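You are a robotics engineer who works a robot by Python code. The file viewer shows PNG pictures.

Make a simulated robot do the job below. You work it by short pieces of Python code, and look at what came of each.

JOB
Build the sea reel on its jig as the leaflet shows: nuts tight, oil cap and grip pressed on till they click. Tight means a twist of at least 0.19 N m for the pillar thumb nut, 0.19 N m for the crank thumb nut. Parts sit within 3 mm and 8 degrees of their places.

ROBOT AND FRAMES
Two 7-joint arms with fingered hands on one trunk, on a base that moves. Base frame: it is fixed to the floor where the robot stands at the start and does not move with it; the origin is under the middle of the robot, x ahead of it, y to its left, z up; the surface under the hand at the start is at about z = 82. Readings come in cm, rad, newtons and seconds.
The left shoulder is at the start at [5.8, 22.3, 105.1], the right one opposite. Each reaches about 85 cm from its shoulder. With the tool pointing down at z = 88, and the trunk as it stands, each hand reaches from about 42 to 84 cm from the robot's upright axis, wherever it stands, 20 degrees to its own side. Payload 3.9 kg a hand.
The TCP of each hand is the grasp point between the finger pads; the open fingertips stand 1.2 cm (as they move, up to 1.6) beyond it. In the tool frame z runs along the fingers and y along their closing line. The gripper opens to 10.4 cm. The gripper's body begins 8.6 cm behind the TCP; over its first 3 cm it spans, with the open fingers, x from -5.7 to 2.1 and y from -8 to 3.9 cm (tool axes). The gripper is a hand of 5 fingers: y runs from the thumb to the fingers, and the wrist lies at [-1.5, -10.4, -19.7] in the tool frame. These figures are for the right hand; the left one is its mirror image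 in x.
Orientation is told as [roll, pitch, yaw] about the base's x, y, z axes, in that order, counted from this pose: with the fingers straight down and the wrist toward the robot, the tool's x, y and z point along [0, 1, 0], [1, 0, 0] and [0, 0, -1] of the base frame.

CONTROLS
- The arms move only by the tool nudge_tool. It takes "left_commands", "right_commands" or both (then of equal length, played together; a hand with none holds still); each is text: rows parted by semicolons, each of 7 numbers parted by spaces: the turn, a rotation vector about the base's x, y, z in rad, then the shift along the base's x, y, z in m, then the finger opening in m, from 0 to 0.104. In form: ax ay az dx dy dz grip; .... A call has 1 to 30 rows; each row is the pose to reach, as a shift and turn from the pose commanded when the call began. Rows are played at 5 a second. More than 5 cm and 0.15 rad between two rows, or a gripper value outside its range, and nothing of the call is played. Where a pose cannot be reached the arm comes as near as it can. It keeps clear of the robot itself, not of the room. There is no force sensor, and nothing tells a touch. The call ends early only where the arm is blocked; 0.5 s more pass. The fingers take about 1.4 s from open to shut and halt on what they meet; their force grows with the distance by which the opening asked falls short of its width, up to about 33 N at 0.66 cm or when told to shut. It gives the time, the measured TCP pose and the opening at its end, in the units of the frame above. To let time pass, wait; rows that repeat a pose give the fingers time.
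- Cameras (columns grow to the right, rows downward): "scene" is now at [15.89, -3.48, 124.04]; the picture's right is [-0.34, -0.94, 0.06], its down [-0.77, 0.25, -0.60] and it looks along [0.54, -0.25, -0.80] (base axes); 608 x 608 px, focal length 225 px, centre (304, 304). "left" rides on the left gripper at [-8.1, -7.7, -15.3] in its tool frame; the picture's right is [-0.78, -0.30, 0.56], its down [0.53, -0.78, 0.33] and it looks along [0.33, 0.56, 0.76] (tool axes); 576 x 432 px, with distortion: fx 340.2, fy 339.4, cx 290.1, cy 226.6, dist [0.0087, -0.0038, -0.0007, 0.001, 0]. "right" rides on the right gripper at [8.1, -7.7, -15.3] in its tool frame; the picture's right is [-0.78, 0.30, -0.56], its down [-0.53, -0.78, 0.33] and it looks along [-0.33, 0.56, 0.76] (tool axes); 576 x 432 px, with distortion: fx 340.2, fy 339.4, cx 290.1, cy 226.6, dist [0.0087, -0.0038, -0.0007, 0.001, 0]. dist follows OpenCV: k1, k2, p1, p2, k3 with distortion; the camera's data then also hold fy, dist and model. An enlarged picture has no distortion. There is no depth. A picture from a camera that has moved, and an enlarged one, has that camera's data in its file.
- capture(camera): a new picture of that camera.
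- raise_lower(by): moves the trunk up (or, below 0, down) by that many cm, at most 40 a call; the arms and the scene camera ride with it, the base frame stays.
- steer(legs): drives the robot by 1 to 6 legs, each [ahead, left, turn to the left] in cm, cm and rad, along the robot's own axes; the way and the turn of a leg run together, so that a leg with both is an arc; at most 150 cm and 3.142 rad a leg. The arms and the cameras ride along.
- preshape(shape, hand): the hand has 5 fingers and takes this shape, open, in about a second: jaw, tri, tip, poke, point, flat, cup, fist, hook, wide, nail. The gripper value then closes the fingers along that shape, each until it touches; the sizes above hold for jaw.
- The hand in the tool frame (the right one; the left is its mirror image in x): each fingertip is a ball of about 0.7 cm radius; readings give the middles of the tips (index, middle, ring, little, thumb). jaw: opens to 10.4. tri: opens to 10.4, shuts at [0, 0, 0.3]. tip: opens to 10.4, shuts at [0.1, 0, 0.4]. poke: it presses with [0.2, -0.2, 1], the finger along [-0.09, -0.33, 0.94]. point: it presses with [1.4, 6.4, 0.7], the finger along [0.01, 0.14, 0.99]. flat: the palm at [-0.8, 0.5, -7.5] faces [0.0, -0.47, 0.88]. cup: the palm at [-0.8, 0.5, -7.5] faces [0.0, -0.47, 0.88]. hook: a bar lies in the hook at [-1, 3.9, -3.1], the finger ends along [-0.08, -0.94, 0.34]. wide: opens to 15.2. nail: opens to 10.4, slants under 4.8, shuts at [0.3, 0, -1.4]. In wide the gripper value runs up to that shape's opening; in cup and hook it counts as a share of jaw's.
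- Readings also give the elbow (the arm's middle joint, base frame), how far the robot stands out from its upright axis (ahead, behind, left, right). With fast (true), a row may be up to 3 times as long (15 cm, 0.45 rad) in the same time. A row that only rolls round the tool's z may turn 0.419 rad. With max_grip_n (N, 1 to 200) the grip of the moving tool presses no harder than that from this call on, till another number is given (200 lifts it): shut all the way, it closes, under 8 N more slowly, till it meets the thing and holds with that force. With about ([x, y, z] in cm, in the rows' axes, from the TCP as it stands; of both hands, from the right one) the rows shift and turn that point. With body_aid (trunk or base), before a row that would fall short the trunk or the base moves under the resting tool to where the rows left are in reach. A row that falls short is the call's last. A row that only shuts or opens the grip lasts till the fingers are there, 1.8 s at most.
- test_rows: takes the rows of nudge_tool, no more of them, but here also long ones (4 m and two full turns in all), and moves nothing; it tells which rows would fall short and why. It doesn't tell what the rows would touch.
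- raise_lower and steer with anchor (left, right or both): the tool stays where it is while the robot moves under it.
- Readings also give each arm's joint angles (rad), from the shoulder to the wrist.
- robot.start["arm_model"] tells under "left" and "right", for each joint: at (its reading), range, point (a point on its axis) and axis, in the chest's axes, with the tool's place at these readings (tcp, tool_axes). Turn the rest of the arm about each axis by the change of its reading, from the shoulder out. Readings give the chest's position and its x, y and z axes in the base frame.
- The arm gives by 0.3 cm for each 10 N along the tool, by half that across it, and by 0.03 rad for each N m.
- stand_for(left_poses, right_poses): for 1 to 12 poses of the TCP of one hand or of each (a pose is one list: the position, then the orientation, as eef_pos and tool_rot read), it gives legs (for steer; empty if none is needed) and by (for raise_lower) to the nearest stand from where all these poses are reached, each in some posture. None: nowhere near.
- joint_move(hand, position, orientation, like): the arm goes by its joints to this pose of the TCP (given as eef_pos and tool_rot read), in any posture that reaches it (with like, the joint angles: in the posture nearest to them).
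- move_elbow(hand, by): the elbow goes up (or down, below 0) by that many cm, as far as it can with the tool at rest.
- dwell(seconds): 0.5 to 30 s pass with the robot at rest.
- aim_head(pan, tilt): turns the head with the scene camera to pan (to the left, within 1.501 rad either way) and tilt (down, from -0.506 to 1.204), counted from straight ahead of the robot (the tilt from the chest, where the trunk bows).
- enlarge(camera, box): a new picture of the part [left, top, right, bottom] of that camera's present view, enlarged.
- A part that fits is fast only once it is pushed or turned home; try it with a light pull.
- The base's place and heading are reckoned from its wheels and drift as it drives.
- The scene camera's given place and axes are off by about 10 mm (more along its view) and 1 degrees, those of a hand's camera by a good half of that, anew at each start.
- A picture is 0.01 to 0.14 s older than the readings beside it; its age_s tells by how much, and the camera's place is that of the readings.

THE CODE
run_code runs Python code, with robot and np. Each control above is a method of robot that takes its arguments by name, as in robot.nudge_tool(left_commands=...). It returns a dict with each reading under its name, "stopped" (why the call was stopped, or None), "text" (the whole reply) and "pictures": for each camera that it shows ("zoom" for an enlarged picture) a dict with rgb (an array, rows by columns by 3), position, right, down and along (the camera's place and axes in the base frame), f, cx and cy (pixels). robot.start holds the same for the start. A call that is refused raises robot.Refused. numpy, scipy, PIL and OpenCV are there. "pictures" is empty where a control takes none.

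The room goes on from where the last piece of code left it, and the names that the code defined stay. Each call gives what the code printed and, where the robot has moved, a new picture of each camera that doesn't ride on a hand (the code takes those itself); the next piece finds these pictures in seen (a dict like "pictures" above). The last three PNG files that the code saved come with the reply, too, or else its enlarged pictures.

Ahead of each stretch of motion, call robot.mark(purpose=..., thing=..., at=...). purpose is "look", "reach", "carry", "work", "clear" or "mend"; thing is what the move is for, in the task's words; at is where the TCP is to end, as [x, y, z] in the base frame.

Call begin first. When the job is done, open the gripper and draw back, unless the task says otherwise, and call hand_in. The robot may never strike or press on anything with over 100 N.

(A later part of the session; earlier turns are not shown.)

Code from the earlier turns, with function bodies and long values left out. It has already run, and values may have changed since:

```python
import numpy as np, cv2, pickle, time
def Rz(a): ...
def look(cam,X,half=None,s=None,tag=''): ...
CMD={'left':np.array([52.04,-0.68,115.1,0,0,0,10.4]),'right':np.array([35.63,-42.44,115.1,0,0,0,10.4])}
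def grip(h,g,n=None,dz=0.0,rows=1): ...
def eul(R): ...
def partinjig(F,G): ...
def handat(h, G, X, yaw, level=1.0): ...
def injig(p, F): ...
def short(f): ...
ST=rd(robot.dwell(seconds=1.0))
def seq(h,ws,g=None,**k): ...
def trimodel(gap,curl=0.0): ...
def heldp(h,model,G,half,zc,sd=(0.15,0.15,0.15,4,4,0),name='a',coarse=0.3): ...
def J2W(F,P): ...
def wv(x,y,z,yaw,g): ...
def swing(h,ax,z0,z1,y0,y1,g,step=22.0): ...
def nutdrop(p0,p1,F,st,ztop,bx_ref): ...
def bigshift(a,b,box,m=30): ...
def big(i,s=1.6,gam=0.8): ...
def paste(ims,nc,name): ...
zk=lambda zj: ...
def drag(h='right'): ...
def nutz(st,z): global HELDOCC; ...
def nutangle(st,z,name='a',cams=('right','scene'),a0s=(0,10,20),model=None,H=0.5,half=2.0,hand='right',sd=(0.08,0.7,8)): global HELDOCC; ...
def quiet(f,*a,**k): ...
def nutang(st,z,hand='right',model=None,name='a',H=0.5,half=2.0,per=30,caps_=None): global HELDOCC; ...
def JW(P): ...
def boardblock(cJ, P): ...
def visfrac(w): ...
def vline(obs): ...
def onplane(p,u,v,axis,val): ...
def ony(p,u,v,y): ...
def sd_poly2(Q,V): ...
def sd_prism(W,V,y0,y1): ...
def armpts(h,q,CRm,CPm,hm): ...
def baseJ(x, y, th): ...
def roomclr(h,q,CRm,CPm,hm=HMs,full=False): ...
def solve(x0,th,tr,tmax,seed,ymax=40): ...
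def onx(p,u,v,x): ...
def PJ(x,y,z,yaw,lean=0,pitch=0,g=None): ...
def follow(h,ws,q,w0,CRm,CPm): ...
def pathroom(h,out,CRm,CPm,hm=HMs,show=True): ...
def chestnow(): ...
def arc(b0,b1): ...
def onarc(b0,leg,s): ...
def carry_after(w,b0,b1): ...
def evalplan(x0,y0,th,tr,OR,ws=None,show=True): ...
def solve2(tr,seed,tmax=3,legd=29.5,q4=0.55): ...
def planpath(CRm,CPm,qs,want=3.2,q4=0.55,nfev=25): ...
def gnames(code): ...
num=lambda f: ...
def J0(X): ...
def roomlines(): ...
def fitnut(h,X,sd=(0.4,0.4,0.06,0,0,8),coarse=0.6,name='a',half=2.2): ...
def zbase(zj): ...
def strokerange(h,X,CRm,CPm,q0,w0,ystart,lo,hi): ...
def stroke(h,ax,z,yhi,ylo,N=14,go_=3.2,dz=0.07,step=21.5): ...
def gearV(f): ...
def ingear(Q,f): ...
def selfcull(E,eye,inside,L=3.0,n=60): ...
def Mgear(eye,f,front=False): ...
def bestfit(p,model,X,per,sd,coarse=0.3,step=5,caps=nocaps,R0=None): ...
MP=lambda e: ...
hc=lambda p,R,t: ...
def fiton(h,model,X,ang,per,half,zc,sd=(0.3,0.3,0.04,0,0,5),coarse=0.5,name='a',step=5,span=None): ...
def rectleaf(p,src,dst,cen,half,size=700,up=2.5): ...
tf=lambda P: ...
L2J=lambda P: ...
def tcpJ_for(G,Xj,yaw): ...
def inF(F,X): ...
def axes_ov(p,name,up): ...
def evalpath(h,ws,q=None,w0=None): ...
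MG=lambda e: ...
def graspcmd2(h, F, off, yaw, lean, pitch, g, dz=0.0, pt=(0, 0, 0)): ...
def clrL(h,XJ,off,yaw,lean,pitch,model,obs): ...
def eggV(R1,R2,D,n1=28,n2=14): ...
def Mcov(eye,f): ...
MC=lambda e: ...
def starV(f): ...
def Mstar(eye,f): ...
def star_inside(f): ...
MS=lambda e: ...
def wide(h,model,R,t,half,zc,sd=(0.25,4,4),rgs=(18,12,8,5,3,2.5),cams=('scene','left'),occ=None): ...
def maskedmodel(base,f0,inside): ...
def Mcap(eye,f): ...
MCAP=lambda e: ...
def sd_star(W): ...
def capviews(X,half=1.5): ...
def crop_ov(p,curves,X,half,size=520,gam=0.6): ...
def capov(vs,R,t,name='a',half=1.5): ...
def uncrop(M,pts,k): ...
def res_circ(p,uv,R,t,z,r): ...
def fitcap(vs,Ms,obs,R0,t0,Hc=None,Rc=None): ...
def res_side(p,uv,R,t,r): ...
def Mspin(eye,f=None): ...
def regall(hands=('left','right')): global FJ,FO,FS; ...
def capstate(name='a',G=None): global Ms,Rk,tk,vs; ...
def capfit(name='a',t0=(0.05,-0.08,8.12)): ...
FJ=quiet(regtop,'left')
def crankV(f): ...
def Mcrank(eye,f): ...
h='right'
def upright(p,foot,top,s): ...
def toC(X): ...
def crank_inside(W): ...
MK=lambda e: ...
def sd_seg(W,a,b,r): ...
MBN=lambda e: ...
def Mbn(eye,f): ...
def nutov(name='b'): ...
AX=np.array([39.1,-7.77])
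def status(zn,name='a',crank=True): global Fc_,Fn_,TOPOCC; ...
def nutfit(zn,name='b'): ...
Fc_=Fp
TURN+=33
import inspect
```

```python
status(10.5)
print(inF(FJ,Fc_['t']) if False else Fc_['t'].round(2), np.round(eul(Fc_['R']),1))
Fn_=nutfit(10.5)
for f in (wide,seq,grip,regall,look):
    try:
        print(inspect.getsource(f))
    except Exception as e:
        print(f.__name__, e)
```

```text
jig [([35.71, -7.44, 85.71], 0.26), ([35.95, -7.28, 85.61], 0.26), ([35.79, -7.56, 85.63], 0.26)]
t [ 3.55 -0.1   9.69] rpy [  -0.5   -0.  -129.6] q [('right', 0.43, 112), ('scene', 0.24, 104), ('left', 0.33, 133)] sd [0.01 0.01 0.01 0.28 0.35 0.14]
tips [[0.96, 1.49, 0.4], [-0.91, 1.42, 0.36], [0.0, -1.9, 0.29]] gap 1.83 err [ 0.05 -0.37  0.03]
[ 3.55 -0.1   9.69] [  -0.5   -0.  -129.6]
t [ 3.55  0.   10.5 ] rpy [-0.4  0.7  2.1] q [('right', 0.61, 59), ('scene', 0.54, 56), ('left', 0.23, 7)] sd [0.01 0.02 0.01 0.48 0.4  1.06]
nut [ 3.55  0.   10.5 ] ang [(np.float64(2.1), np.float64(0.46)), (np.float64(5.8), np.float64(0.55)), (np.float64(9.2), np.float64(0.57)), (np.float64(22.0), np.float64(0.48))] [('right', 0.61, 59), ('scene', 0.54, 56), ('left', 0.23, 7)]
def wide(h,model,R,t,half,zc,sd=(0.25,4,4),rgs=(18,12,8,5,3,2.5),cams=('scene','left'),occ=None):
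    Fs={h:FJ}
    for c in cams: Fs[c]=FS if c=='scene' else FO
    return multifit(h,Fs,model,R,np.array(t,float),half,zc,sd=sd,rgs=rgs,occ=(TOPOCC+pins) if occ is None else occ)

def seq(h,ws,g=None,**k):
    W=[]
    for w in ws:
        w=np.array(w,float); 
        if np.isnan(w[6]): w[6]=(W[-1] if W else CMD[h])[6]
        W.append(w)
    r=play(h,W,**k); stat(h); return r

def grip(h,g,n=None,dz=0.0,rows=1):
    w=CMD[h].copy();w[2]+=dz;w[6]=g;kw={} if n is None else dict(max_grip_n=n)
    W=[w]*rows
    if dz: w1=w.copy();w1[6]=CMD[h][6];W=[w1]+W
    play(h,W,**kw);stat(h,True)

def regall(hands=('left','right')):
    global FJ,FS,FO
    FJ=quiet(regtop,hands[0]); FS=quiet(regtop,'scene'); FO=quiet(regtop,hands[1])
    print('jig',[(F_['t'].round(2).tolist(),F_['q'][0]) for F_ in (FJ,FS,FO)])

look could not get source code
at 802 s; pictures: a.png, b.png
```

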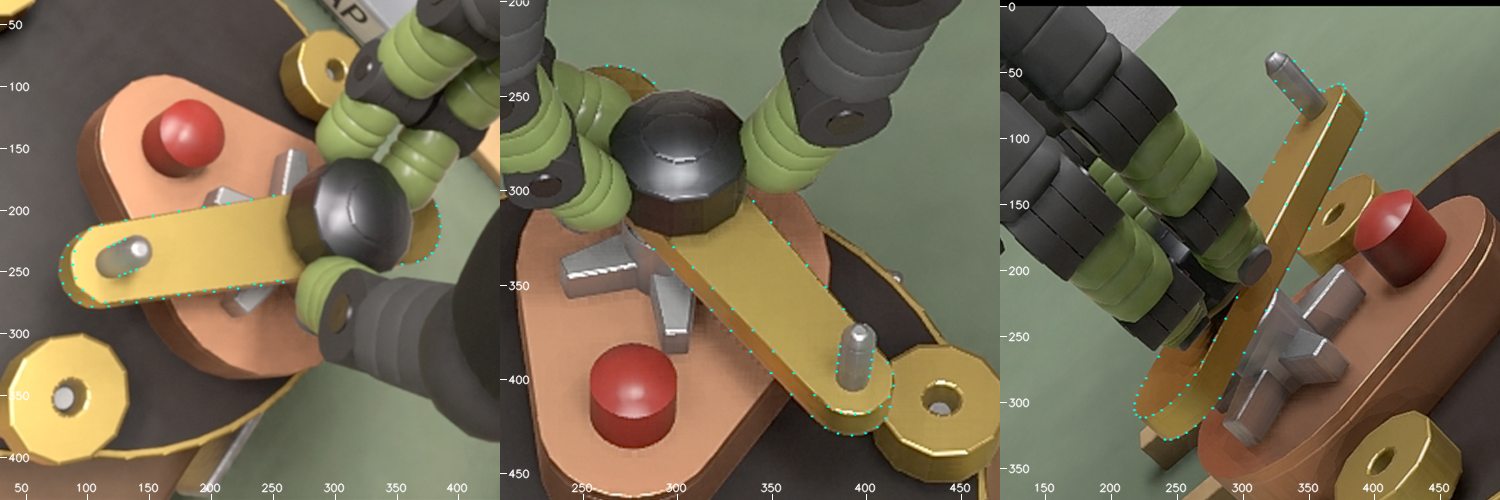

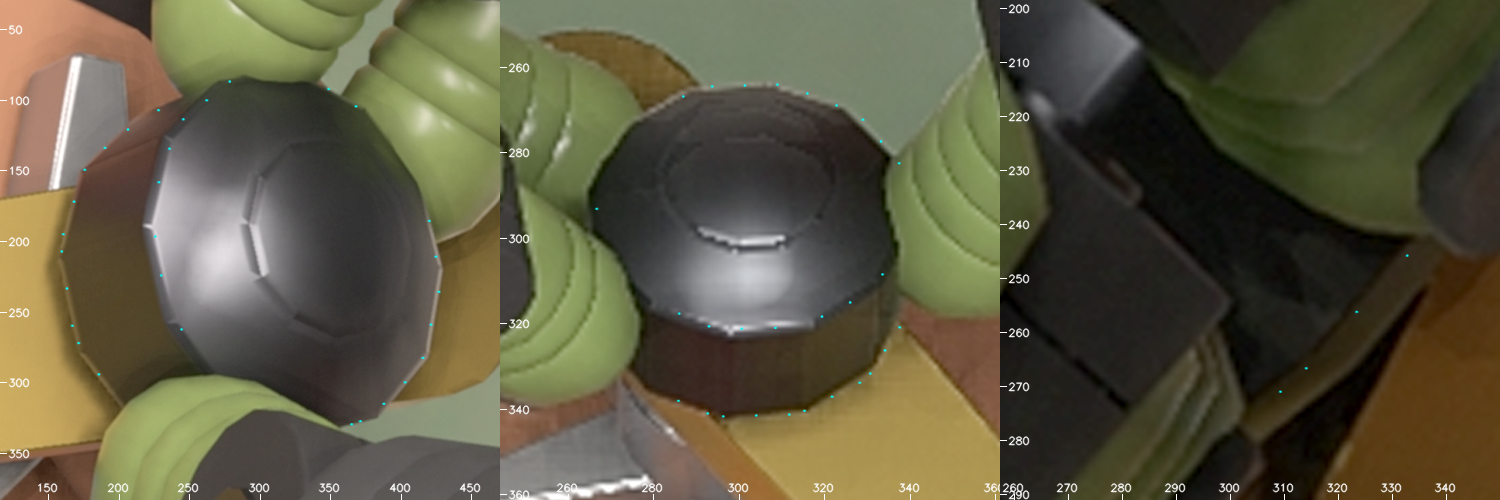

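```python
print([np.round(x,2) if not isinstance(x,(list,tuple)) else x for x in trimodel(8.5)][:3] if False else '')
z=97.49
W=[wv(AX[0],AX[1],z,90,3.2)]+swing(h,AX,z,z,90,14,3.3,step=20)+[wv(AX[0],AX[1],z,14,8.5)]+swing(h,AX,z,z,14,31.5,8.5,step=4.5)
ok,mar,out=evalpath(h,W); print(ok,mar)
print(np.degrees(np.arctan2(FJ['R'][1,0],FJ['R'][0,0])))
```

```text
True [1.061 0.814 0.789 0.275 1.007 0.643 1.343]
-14.464681947715876
at 802 s; pictures: none, as the robot has not moved
```

```python
robot.mark(purpose='work',thing='crank (turn it to its direction before the nut clamps it)',at=[AX[0],AX[1],z])
r=seq(h,W,max_grip_n=14)
status(10.5)
print(CMD[h])
```

```text
right t 805.5 at [39.21 -8.13 97.63 31.74 -0.46 -0.11  8.51] err [ 0.11 -0.36  0.14  0.24 -0.46 -0.11] q [ 1.79  0.53 -1.66  2.23  1.06 -1.23  1.25] elbow [ 32. -45. 120.]
jig [([35.87, -7.35, 85.75], 0.29), ([35.93, -7.3, 85.63], 0.26), ([35.77, -7.6, 85.64], 0.27)]
t [ 3.57 -0.07  9.71] rpy [   0.8    0.  -126.2] q [('right', 0.47, 83), ('scene', 0.49, 108), ('left', 0.47, 128)] sd [0.01 0.01 0.01 0.29 0.36 0.17]
tips [[0.9, 4.89, 0.38], [-0.95, 4.88, 0.42], [0.12, -5.09, 0.25]] gap 8.51 err [ 0.11 -0.36  0.14]
[39.1  -7.77 97.49 31.5   0.    0.    8.5 ]
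at 806 s; pictures: scene, a.png
```

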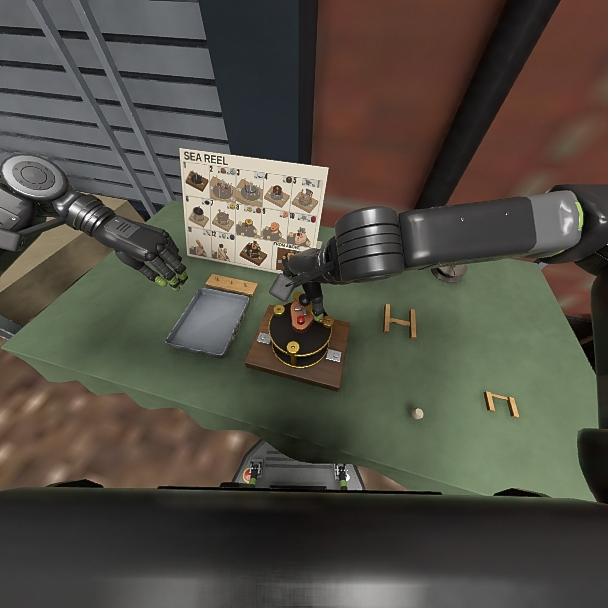

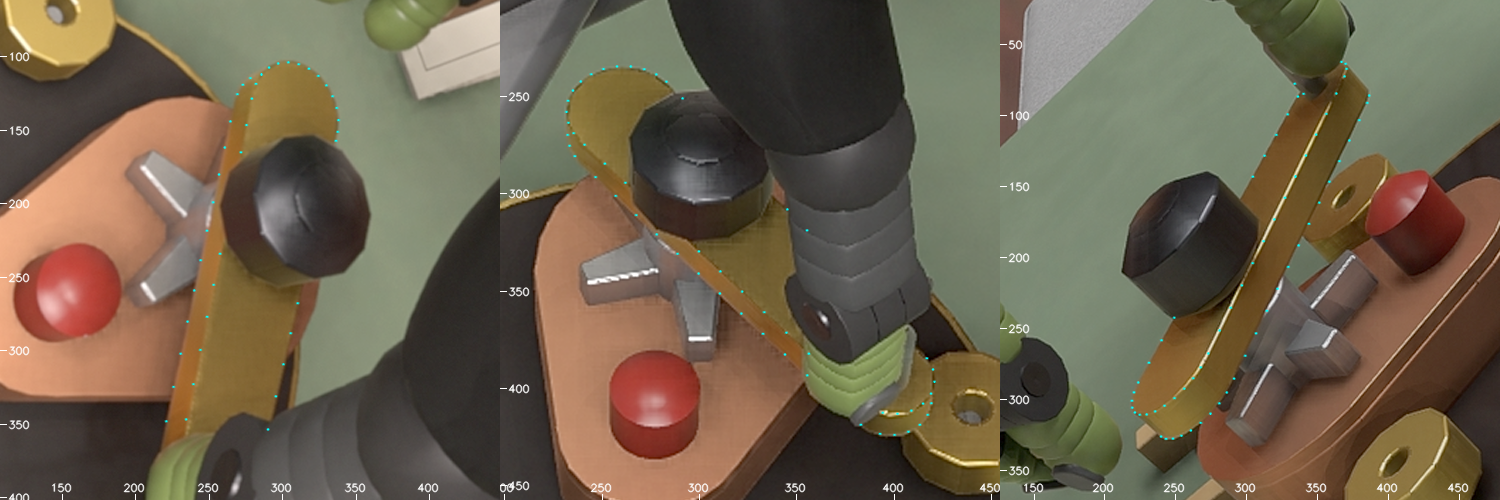

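```python
r=seq(h,swing(h,AX,z,z,31.5,36.5,8.5,step=2.5))
Fc_['R']=Rz(np.radians(4))@Fc_['R']
status(10.5)
Fn_=nutfit(10.5)
```

```text
right t 806.4 at [39.13 -8.11 97.47 36.9  -0.17  0.17  8.52] err [ 0.03 -0.34 -0.02  0.4  -0.17  0.17] q [ 1.78  0.56 -1.66  2.22  1.09 -1.17  1.14] elbow [ 32. -46. 120.]
jig [([35.75, -7.36, 85.72], 0.27), ([35.9, -7.28, 85.65], 0.26), ([35.77, -7.59, 85.64], 0.27)]
t [ 3.6  -0.03  9.71] rpy [   1.     0.1 -117. ] q [('right', 0.23, 82), ('scene', 0.52, 77), ('left', 0.43, 125)] sd [0.01 0.01 0.01 0.26 0.43 0.19]
tips [[0.9, 4.89, 0.38], [-0.95, 4.88, 0.42], [-0.06, -5.08, 0.36]] gap 8.52 err [ 0.03 -0.34 -0.02]
t [ 3.58  0.02 10.49] rpy [ 0.  -0.1 10.2] q [('right', 0.59, 98), ('scene', 0.64, 101), ('left', 0.57, 71)] sd [0.01 0.01 0.01 0.32 0.28 0.76]
nut [ 3.58  0.02 10.49] ang [(np.float64(3.3), np.float64(0.62)), (np.float64(7.2), np.float64(0.61)), (np.float64(10.2), np.float64(0.6)), (np.float64(24.8), np.float64(0.63))] [('right', 0.59, 98), ('scene', 0.64, 101), ('left', 0.57, 71)]
at 806 s; pictures: scene, a.png, b.png
```

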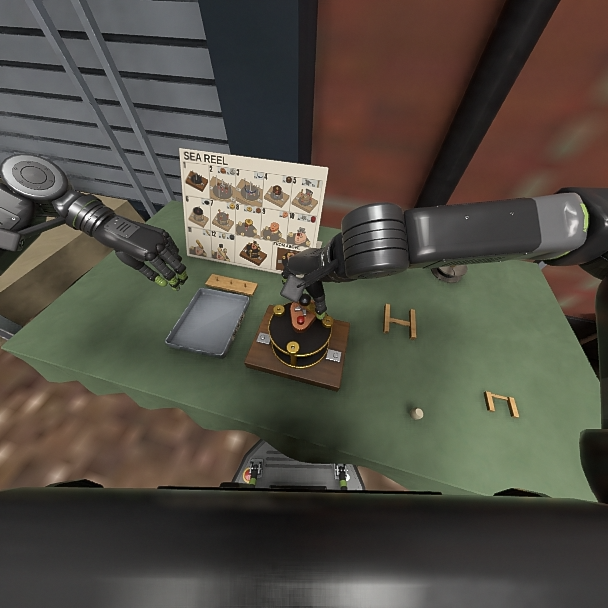

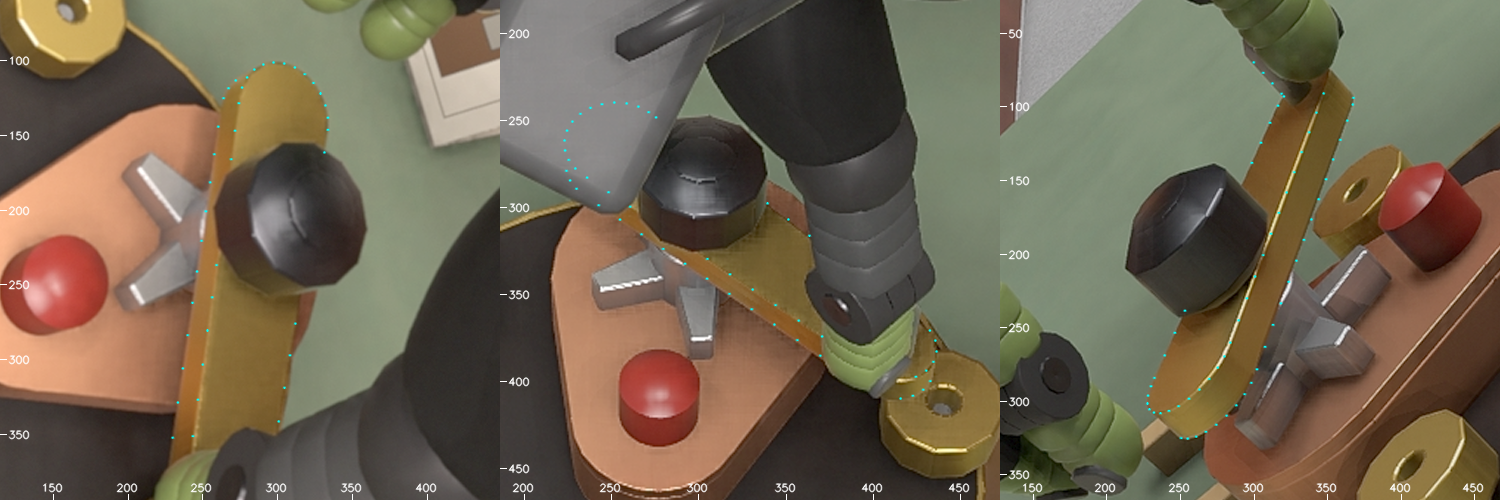

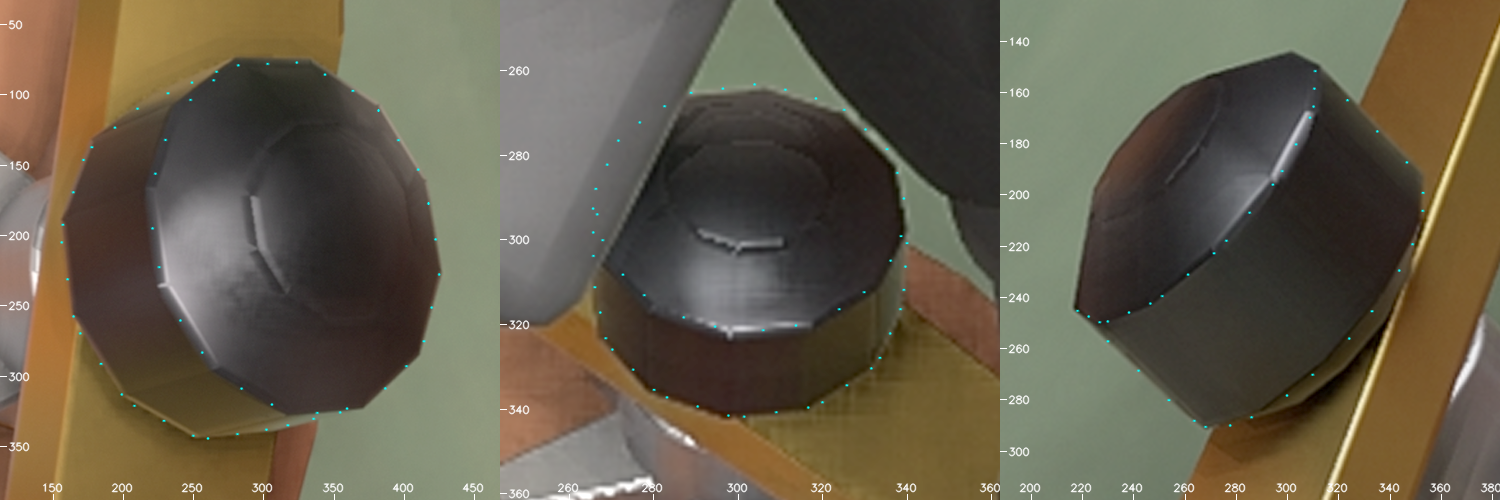

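```python
robot.mark(purpose='work',thing='crank thumb nut',at=[AX[0],AX[1],z])
W=[wv(AX[0],AX[1],z,32,7.5),wv(AX[0],AX[1],z,31,3.2)]+[wv(AX[0],AX[1],z,31,0)]*3+swing(h,AX,z,z-0.02,31,-29,0,step=15)
ok,mar,out=evalpath(h,W); print(ok,mar); pathroom(h,out,*chestnow(),show=True)
```

```text
True [1.172 0.574 0.906 0.273 1.649 0.089 0.704]
ok True end q [ 1.77  0.17 -1.64  2.05  1.21 -1.92  2.3 ]
    board (21.0, 'hand', [3.0, 0.0, 97.0])
    prop (23.5, 'hand', [3.0, 0.0, 97.0])
    foot (23.2, 'hand', [3.0, 0.0, 97.0])
    wall (46.0, 'upper', [3.0, 0.0, 97.0])
    poleN (61.1, 'cam', [3.0, 0.0, 97.0])
    poleF (76.9, 'cam', [3.0, 0.0, 97.0])
    table (16.3, 'hand', [3.0, 0.0, 97.0])
    poleR (31.9, 'upper', [3.0, 0.0, 97.0])
    reel (-0.7, 'hand', [3.0, 0.0, 97.0])
at 806 s; pictures: none, as the robot has not moved
```

```python
W=[wv(AX[0],AX[1],z,32,7.5),wv(AX[0],AX[1],z,31,3.2)]+[wv(AX[0],AX[1],z,31,0)]*3+swing(h,AX,z,z-0.02,31,-15,0,step=16)
r=seq(h,W,max_grip_n=14); TURN+=46
Fc_['R']=Rz(np.radians(-2))@Fc_['R']
status(10.5)
Fn_=nutfit(10.47)
```

```text
right t 810.0 at [ 39.29  -7.98  97.58 -14.32  -0.34  -0.29   1.47] err [ 0.19 -0.21  0.11  0.68 -0.34 -0.29] q [ 1.84  0.25 -1.68  2.14  1.15 -1.75  2.09] elbow [ 35. -36. 122.]
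jig [([35.83, -7.38, 85.68], 0.3), ([35.99, -7.27, 86.34], 0.49), ([36.05, -7.55, 86.12], 0.26)]
t [3.55 0.   9.71] rpy [  -0.5    0.2 -118.8] q [('right', 0.71, 84), ('scene', 0.45, 102), ('left', 0.45, 103)] sd [0.01 0.01 0.01 0.3  0.52 0.15]
tips [[0.84, 1.36, 0.43], [-0.87, 1.35, 0.53], [-0.08, -1.86, 0.32]] gap 1.47 err [ 0.19 -0.21  0.11]
t [ 3.53  0.06 10.46] rpy [ 0.8  0.1 24. ] q [('right', 0.31, 41), ('scene', 0.57, 43), ('left', 0.26, 37)] sd [0.01 0.01 0.01 0.37 0.46 1.25]
nut [ 3.53  0.06 10.46] ang [(np.float64(26.1), np.float64(0.48)), (np.float64(4.8), np.float64(0.74)), (np.float64(22.5), np.float64(0.56)), (np.float64(24.0), np.float64(0.38))] [('right', 0.31, 41), ('scene', 0.57, 43), ('left', 0.26, 37)]
at 810 s; pictures: scene, a.png, b.png
```

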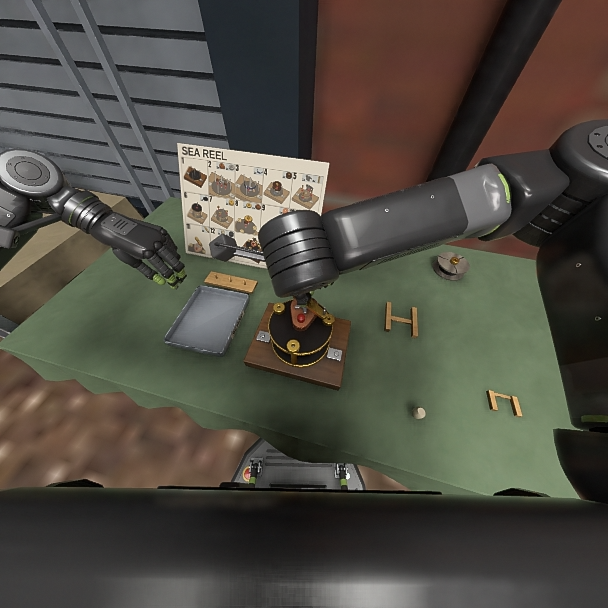

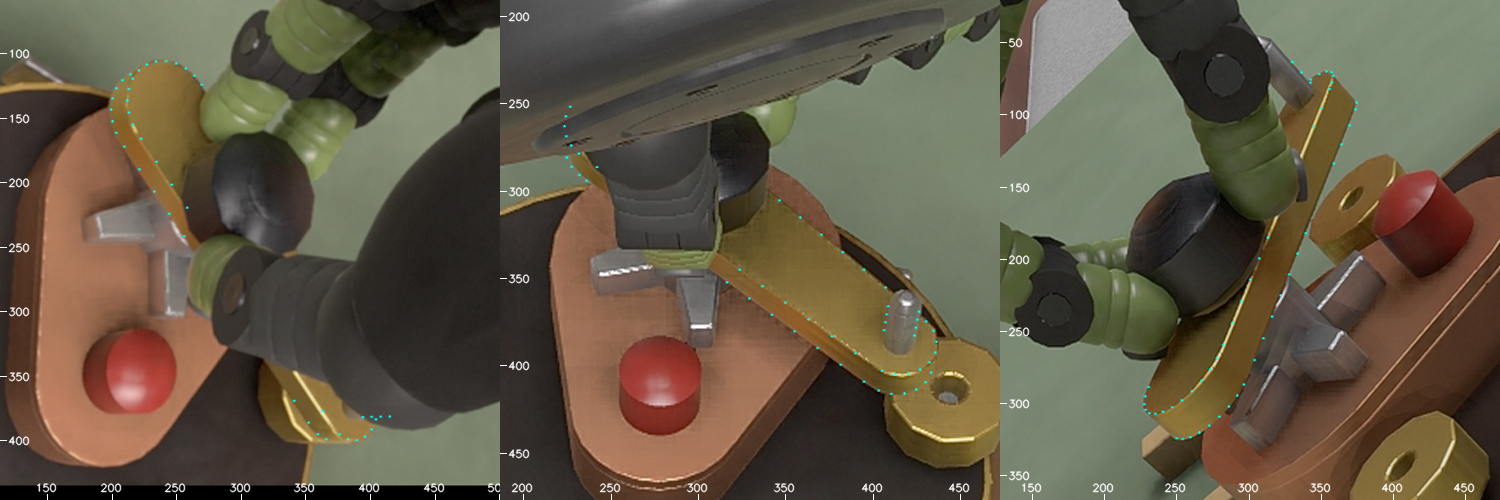

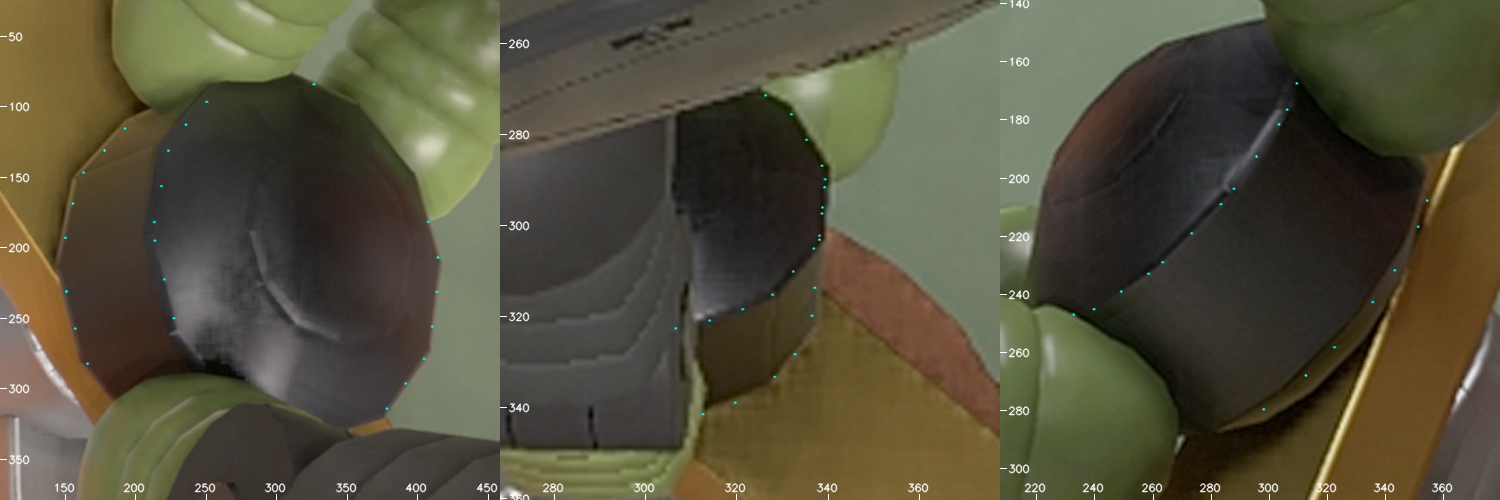

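```python
z=97.45
r=stroke(h,AX,z,120,60,N=14,dz=0.03,step=15); TURN+=60
Fc_['R']=Rz(np.radians(-2))@Fc_['R']
status(10.45)
Fn_=nutfit(10.44)
```

```text
right t 815.6 at [39.25 -7.98 97.53 60.68 -0.06 -0.23  1.64] err [ 0.15 -0.21  0.11  0.68 -0.06 -0.23] q [ 1.7   0.64 -1.57  2.14  1.34 -0.99  0.52] elbow [ 31. -48. 117.]
jig [([35.85, -7.3, 85.69], 0.24), ([35.95, -7.3, 85.61], 0.26), ([35.78, -7.33, 85.69], 1.0)]
t [ 3.59 -0.05  9.66] rpy [   0.5    0.1 -120.1] q [('right', 0.48, 90), ('scene', 0.25, 93), ('left', 0.29, 138)] sd [0.01 0.01 0.01 0.24 0.44 0.18]
tips [[0.84, 1.36, 0.43], [-0.93, 1.37, 0.38], [-0.48, -1.95, 0.27]] gap 1.64 err [ 0.15 -0.21  0.11]
t [ 3.56  0.03 10.48] rpy [-0.4 -0.6 19.5] q [('right', 0.45, 59), ('scene', 0.22, 53), ('left', 0.66, 30)] sd [0.01 0.01 0.01 0.51 0.31 1.02]
nut [ 3.56  0.03 10.48] ang [(np.float64(24.9), np.float64(0.51)), (np.float64(11.5), np.float64(0.63)), (np.float64(17.9), np.float64(0.45)), (np.float64(19.5), np.float64(0.44))] [('right', 0.45, 59), ('scene', 0.22, 53), ('left', 0.66, 30)]
at 816 s; pictures: scene, a.png, b.png
```

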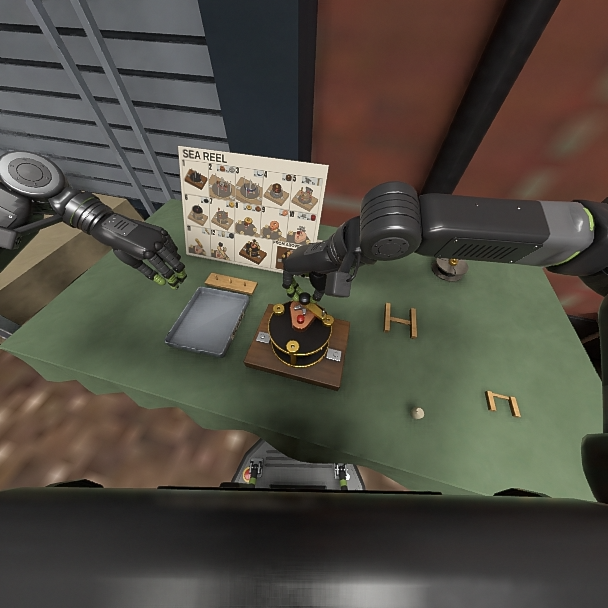

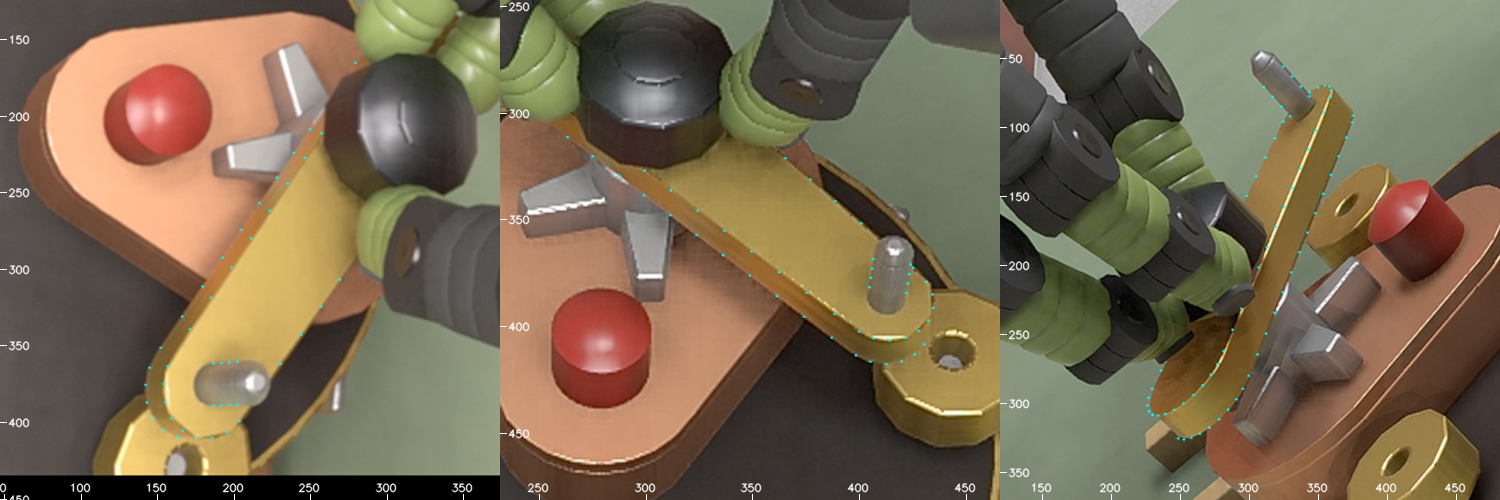

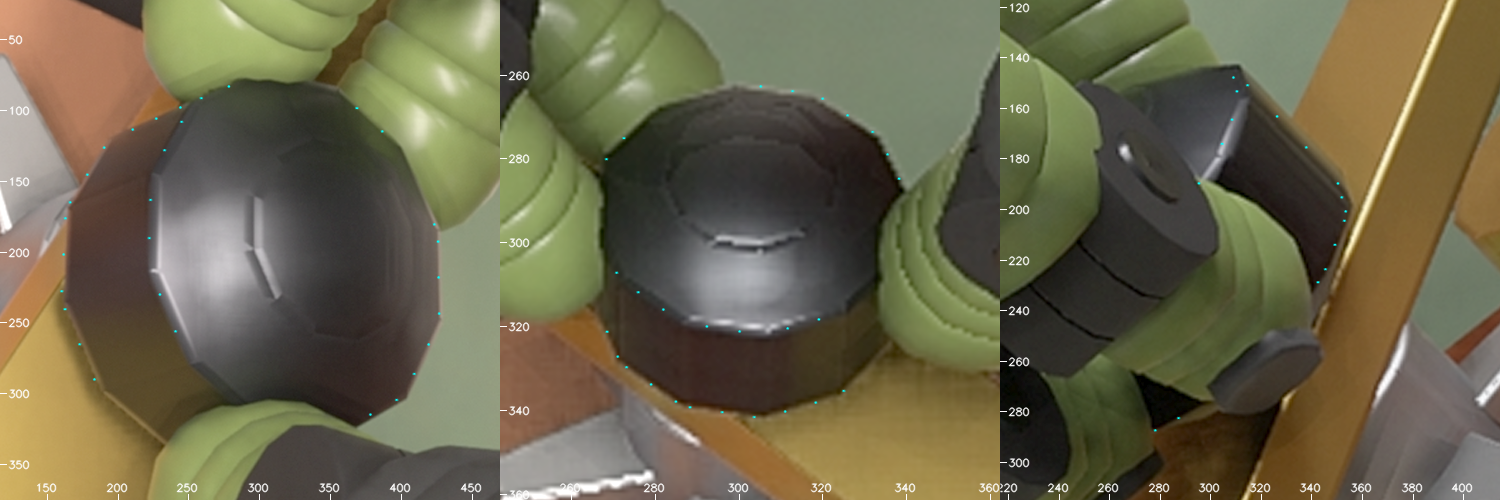

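```python
z=97.42
c=CMD[h].copy(); w1=c.copy(); w1[6]=3.2
W=[w1]+swing(h,AX,c[2],z,c[3],104,3.2,step=23)+[wv(AX[0],AX[1],z,104,0)]*3+swing(h,AX,z,z,104,61,0,step=11)
r=seq(h,W,max_grip_n=30)
status(10.45)
Fn_=nutfit(10.46)
```

```text
right t 820.0 at [39.14 -8.1  97.37 61.54 -0.23 -0.17  1.28] err [ 0.04 -0.33 -0.05  0.54 -0.23 -0.17] q [ 1.66  0.64 -1.54  2.13  1.33 -1.01  0.48] elbow [ 30. -48. 116.]
jig [([35.84, -7.3, 85.67], 0.25), ([35.93, -7.29, 85.62], 0.27), ([35.78, -7.34, 85.69], 1.0)]
t [ 3.58 -0.07  9.65] rpy [   0.4   -0.  -120.6] q [('right', 0.5, 90), ('scene', 0.53, 96), ('left', 0.27, 135)] sd [0.01 0.01 0.01 0.23 0.44 0.19]
tips [[1.16, 1.09, 0.23], [-1.36, 0.91, 0.18], [-1.01, -1.41, 0.02]] gap 1.28 err [ 0.04 -0.33 -0.05]
t [ 3.58 -0.   10.43] rpy [-0.   0.9 18.4] q [('right', 0.26, 31), ('scene', 0.33, 31), ('left', 0.74, 13)] sd [0.01 0.02 0.02 0.69 0.4  1.38]
nut [ 3.58 -0.   10.43] ang [(np.float64(23.7), np.float64(0.45)), (np.float64(14.6), np.float64(0.59)), (np.float64(17.6), np.float64(0.49)), (np.float64(18.4), np.float64(0.44))] [('right', 0.26, 31), ('scene', 0.33, 31), ('left', 0.74, 13)]
at 820 s; pictures: scene, a.png, b.png
```

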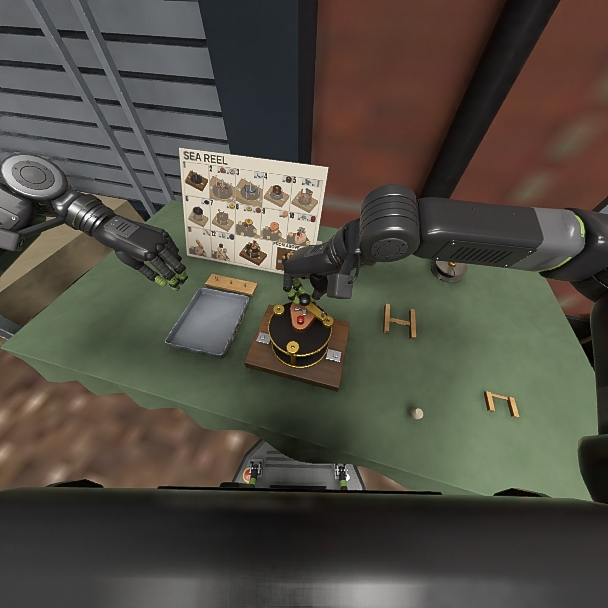

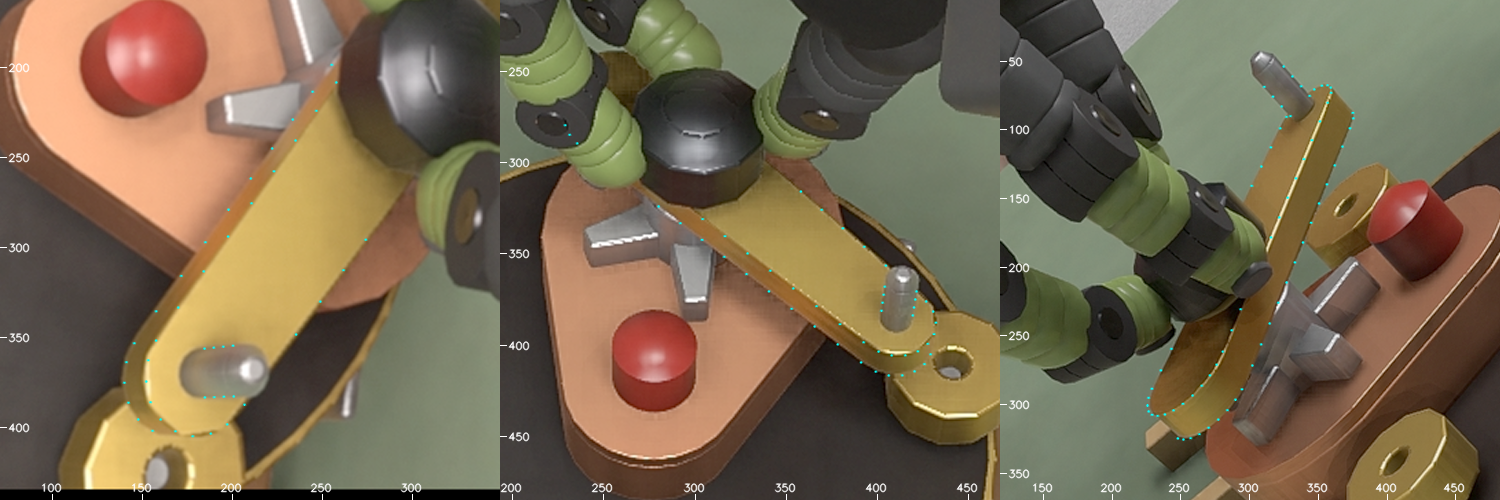

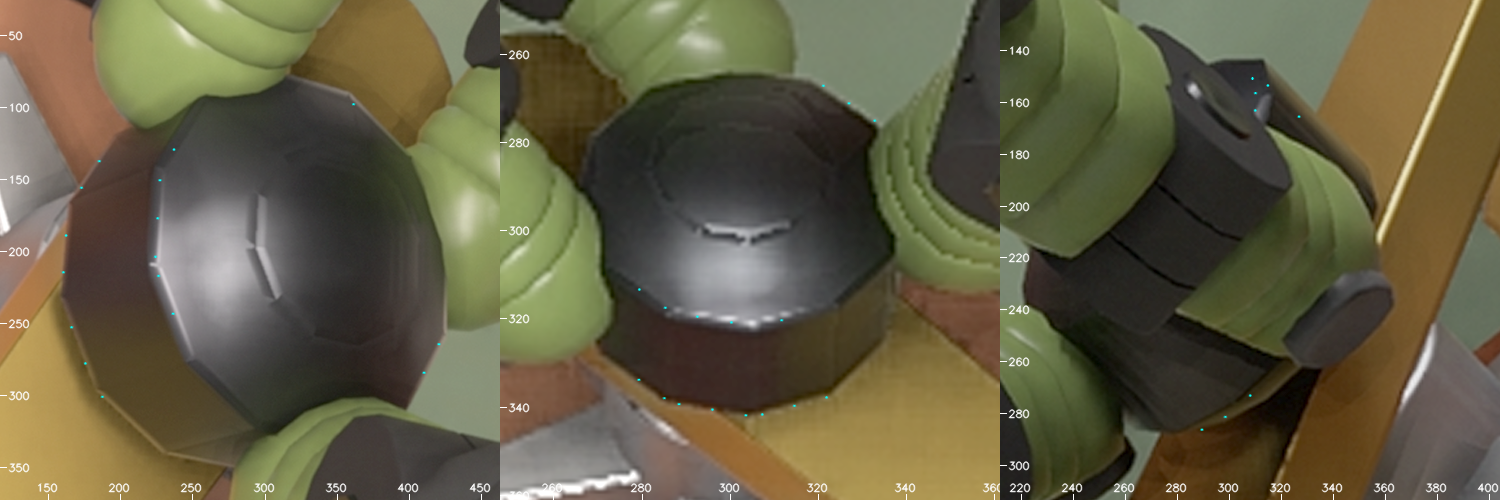

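```python
robot.mark(purpose='work',thing='crank (ease it to its direction)',at=[AX[0],AX[1],97.5])
W=[wv(AX[0],AX[1],97.45,63,3.4),wv(AX[0],AX[1],97.49,64,8.5)]+swing(h,AX,97.49,97.49,64,52.5,8.5,step=3)
r=seq(h,W,max_grip_n=14)
Fc0=dict(Fc_)
Fc_['R']=Rz(np.radians(-2))@Fc_['R']
status(10.45)
Fn_=nutfit(10.46)
```

```text
right t 821.6 at [39.3  -8.   97.62 53.11 -0.4  -0.23  8.49] err [ 0.2  -0.23  0.13  0.61 -0.4  -0.23] q [ 1.66  0.62 -1.53  2.17  1.22 -1.08  0.7 ] elbow [ 31. -47. 116.]
jig [([35.81, -7.37, 85.74], 0.27), ([35.94, -7.29, 85.63], 0.27), ([35.76, -7.59, 85.58], 0.27)]
t [ 3.58 -0.05  9.68] rpy [   0.5   -0.  -120.1] q [('right', 0.28, 129), ('scene', 0.26, 136), ('left', 0.52, 115)] sd [0.01 0.01 0.01 0.26 0.43 0.12]
tips [[0.86, 4.97, 0.41], [-0.94, 4.97, 0.39], [-0.15, -4.7, 0.28]] gap 8.49 err [ 0.2  -0.23  0.13]
t [ 3.56  0.03 10.45] rpy [ 0.6  0.4 19.1] q [('right', 0.61, 98), ('scene', 0.3, 102), ('left', 0.54, 72)] sd [0.01 0.01 0.01 0.35 0.26 0.82]
nut [ 3.56  0.03 10.45] ang [(np.float64(26.7), np.float64(0.56)), (np.float64(11.7), np.float64(0.7)), (np.float64(19.1), np.float64(0.48)), (np.float64(19.9), np.float64(0.49))] [('right', 0.61, 98), ('scene', 0.3, 102), ('left', 0.54, 72)]
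at 822 s; pictures: scene, a.png, b.png
```

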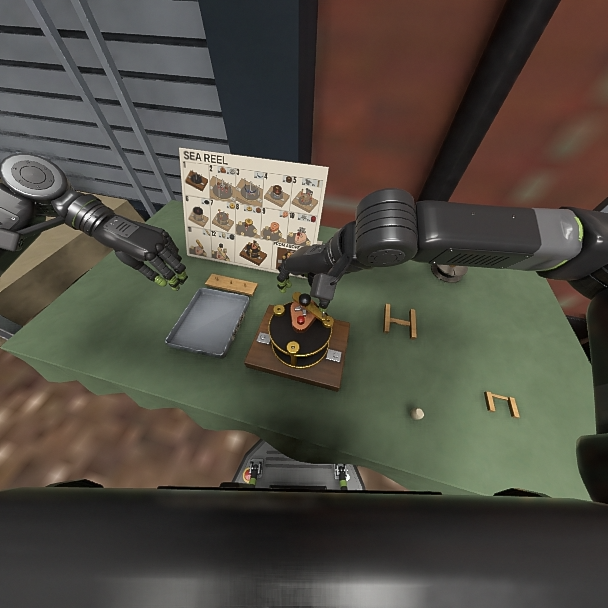

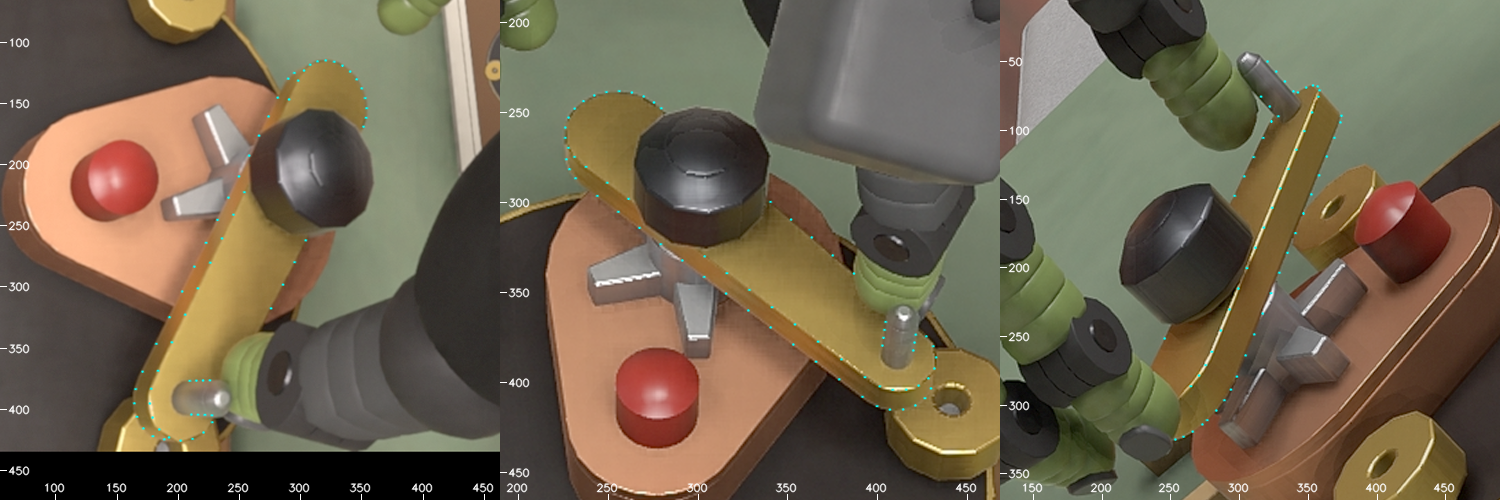

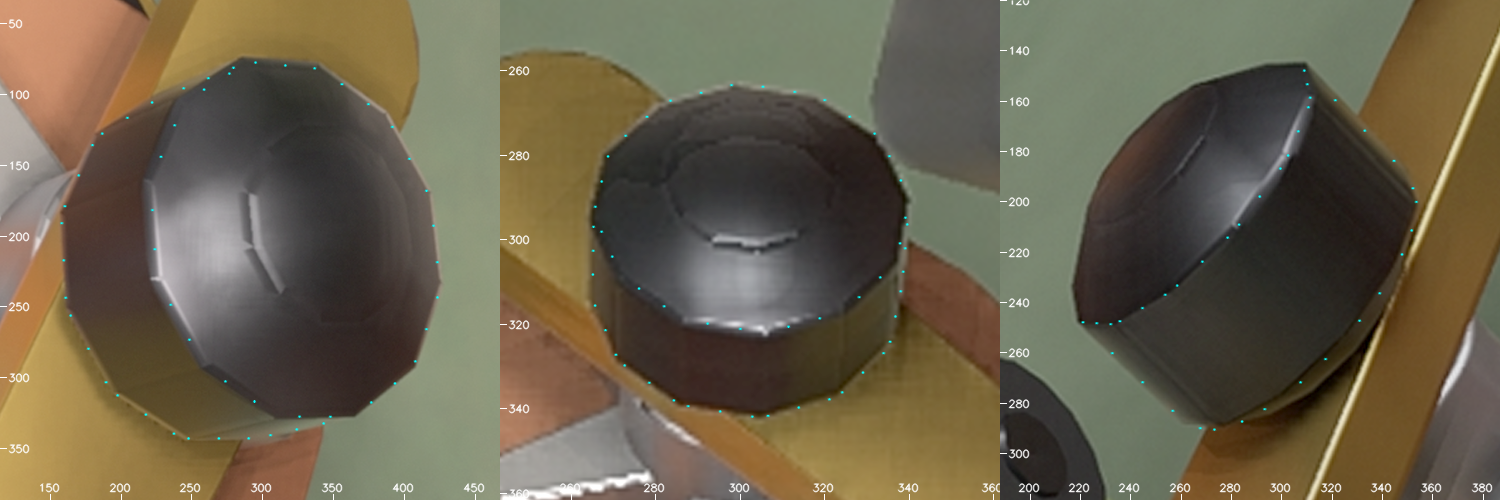

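```python
import os,glob
print(sorted(glob.glob('*.png'))[:80])
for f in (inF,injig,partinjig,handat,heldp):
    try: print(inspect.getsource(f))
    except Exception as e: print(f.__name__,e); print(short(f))
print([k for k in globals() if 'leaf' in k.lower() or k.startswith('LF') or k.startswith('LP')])
```

```text
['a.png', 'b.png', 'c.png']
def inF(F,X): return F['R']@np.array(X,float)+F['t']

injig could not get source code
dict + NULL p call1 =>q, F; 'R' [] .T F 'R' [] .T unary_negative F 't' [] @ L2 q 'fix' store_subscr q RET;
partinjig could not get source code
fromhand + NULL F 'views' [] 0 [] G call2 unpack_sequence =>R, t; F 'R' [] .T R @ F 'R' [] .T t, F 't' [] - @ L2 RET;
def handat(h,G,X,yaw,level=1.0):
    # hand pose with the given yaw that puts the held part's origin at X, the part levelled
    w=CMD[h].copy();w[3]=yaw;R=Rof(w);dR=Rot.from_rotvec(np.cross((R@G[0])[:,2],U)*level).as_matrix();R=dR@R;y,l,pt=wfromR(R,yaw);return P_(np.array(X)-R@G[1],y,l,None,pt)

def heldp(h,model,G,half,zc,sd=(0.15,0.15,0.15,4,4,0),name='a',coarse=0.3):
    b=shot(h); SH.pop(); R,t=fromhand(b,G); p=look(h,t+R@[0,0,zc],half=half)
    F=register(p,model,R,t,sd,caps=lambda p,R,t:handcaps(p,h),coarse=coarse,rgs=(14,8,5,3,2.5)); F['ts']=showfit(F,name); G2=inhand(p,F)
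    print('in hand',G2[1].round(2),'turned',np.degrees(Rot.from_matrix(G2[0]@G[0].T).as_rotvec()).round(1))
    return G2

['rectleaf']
at 822 s; pictures: none, as the robot has not moved
```

```python
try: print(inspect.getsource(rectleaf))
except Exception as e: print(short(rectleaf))
tips=np.array(ST['right_fingertips'])
for i in (0,1,4):
    R_,t_=partinjig(FJ,(np.eye(3),tips[i])); print(i,t_.round(2))
pin=Fc_['R']@np.array([5,0,0])+Fc_['t']; print('pin',pin.round(2))
R_,t_=partinjig(FJ,(np.eye(3),np.zeros(3))); print('tcp',t_.round(2),np.round(eul(R_),1))
r=robot.enlarge(camera='scene',box=[230,205,330,280])
from PIL import Image
Image.fromarray(r['pictures']['zoom']['rgb']).save('a.png')
r=robot.capture(camera='left'); Image.fromarray(r['pictures']['left']['rgb']).save('b.png')
r=robot.capture(camera='right'); Image.fromarray(r['pictures']['right']['rgb']).save('c.png')
```

```text
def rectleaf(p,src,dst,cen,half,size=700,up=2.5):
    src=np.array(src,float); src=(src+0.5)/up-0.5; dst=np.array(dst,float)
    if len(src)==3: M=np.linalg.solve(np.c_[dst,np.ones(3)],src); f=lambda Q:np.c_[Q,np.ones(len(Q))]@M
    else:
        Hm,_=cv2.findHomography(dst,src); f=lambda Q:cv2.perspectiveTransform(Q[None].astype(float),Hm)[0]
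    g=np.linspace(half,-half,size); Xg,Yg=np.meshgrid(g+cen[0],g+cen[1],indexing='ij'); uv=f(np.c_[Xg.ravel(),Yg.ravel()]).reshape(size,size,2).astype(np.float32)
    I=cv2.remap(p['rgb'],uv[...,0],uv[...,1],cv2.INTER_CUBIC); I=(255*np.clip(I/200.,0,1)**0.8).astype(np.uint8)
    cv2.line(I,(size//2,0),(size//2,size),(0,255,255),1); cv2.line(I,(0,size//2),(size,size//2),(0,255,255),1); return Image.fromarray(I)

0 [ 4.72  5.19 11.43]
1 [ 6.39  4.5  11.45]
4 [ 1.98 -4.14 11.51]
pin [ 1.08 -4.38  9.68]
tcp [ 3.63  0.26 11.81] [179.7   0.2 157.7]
at 822 s; pictures: a.png, b.png, c.png
```

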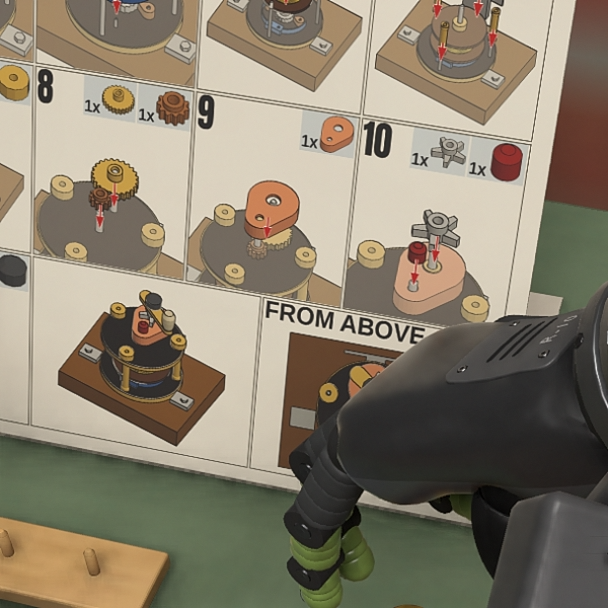

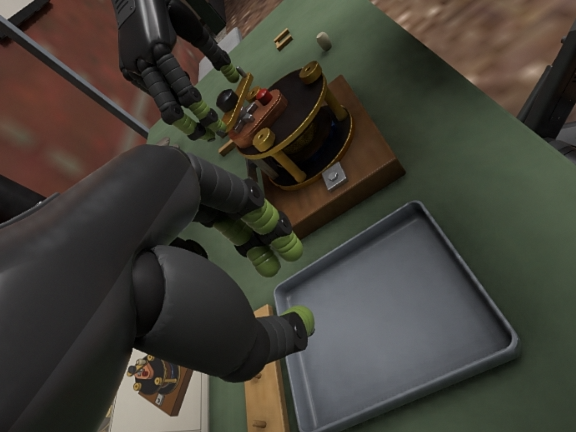

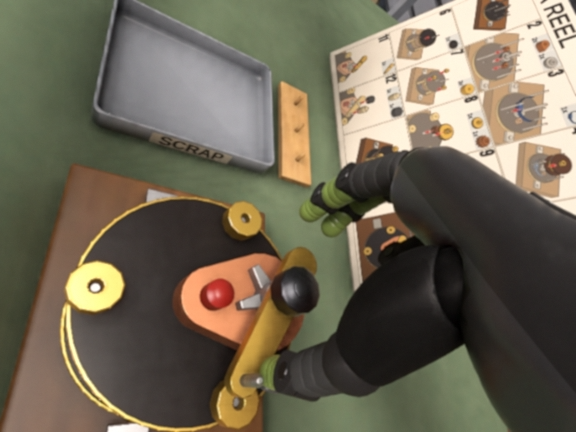

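```python
Rj=Rz(np.radians(-14.5))[:2,:2]
c0=CMD[h].copy()
def offj(d):
    w=c0.copy(); w[:2]+=Rj@np.array(d); return w
W=[offj((0.3,-0.3)),offj((0.3,-0.5))]+[offj((0.3-0.866*s,-0.5+0.5*s)) for s in (0.2,0.4,0.55,0.7)]
r=seq(h,W)
status(10.45)
tips=np.array(ST['right_fingertips']); print(partinjig(FJ,(np.eye(3),tips[4]))[1].round(2),(Fc_['R']@np.array([5,0,0])+Fc_['t']).round(2))
```

```text
right t 823.3 at [38.88 -8.32 97.61 53.34 -0.4  -0.23  8.26] err [ 0.11 -0.48  0.12  0.84 -0.4  -0.23] q [ 1.66  0.63 -1.53  2.19  1.21 -1.09  0.71] elbow [ 31. -48. 116.]
jig [([35.76, -7.37, 85.76], 0.24), ([35.91, -7.31, 85.64], 0.26), ([35.73, -7.6, 85.69], 0.27)]
t [ 3.6  -0.04  9.68] rpy [   0.8   -0.1 -120.2] q [('right', 0.28, 121), ('scene', 0.48, 129), ('left', 0.47, 107)] sd [0.01 0.01 0.01 0.25 0.45 0.13]
tips [[0.89, 5.05, 0.4], [-0.94, 4.97, 0.39], [-0.29, -5.0, 0.23]] gap 8.26 err [ 0.11 -0.48  0.12]
[ 1.7  -4.92 11.41] [ 1.08 -4.36  9.69]
at 823 s; pictures: scene, a.png
```

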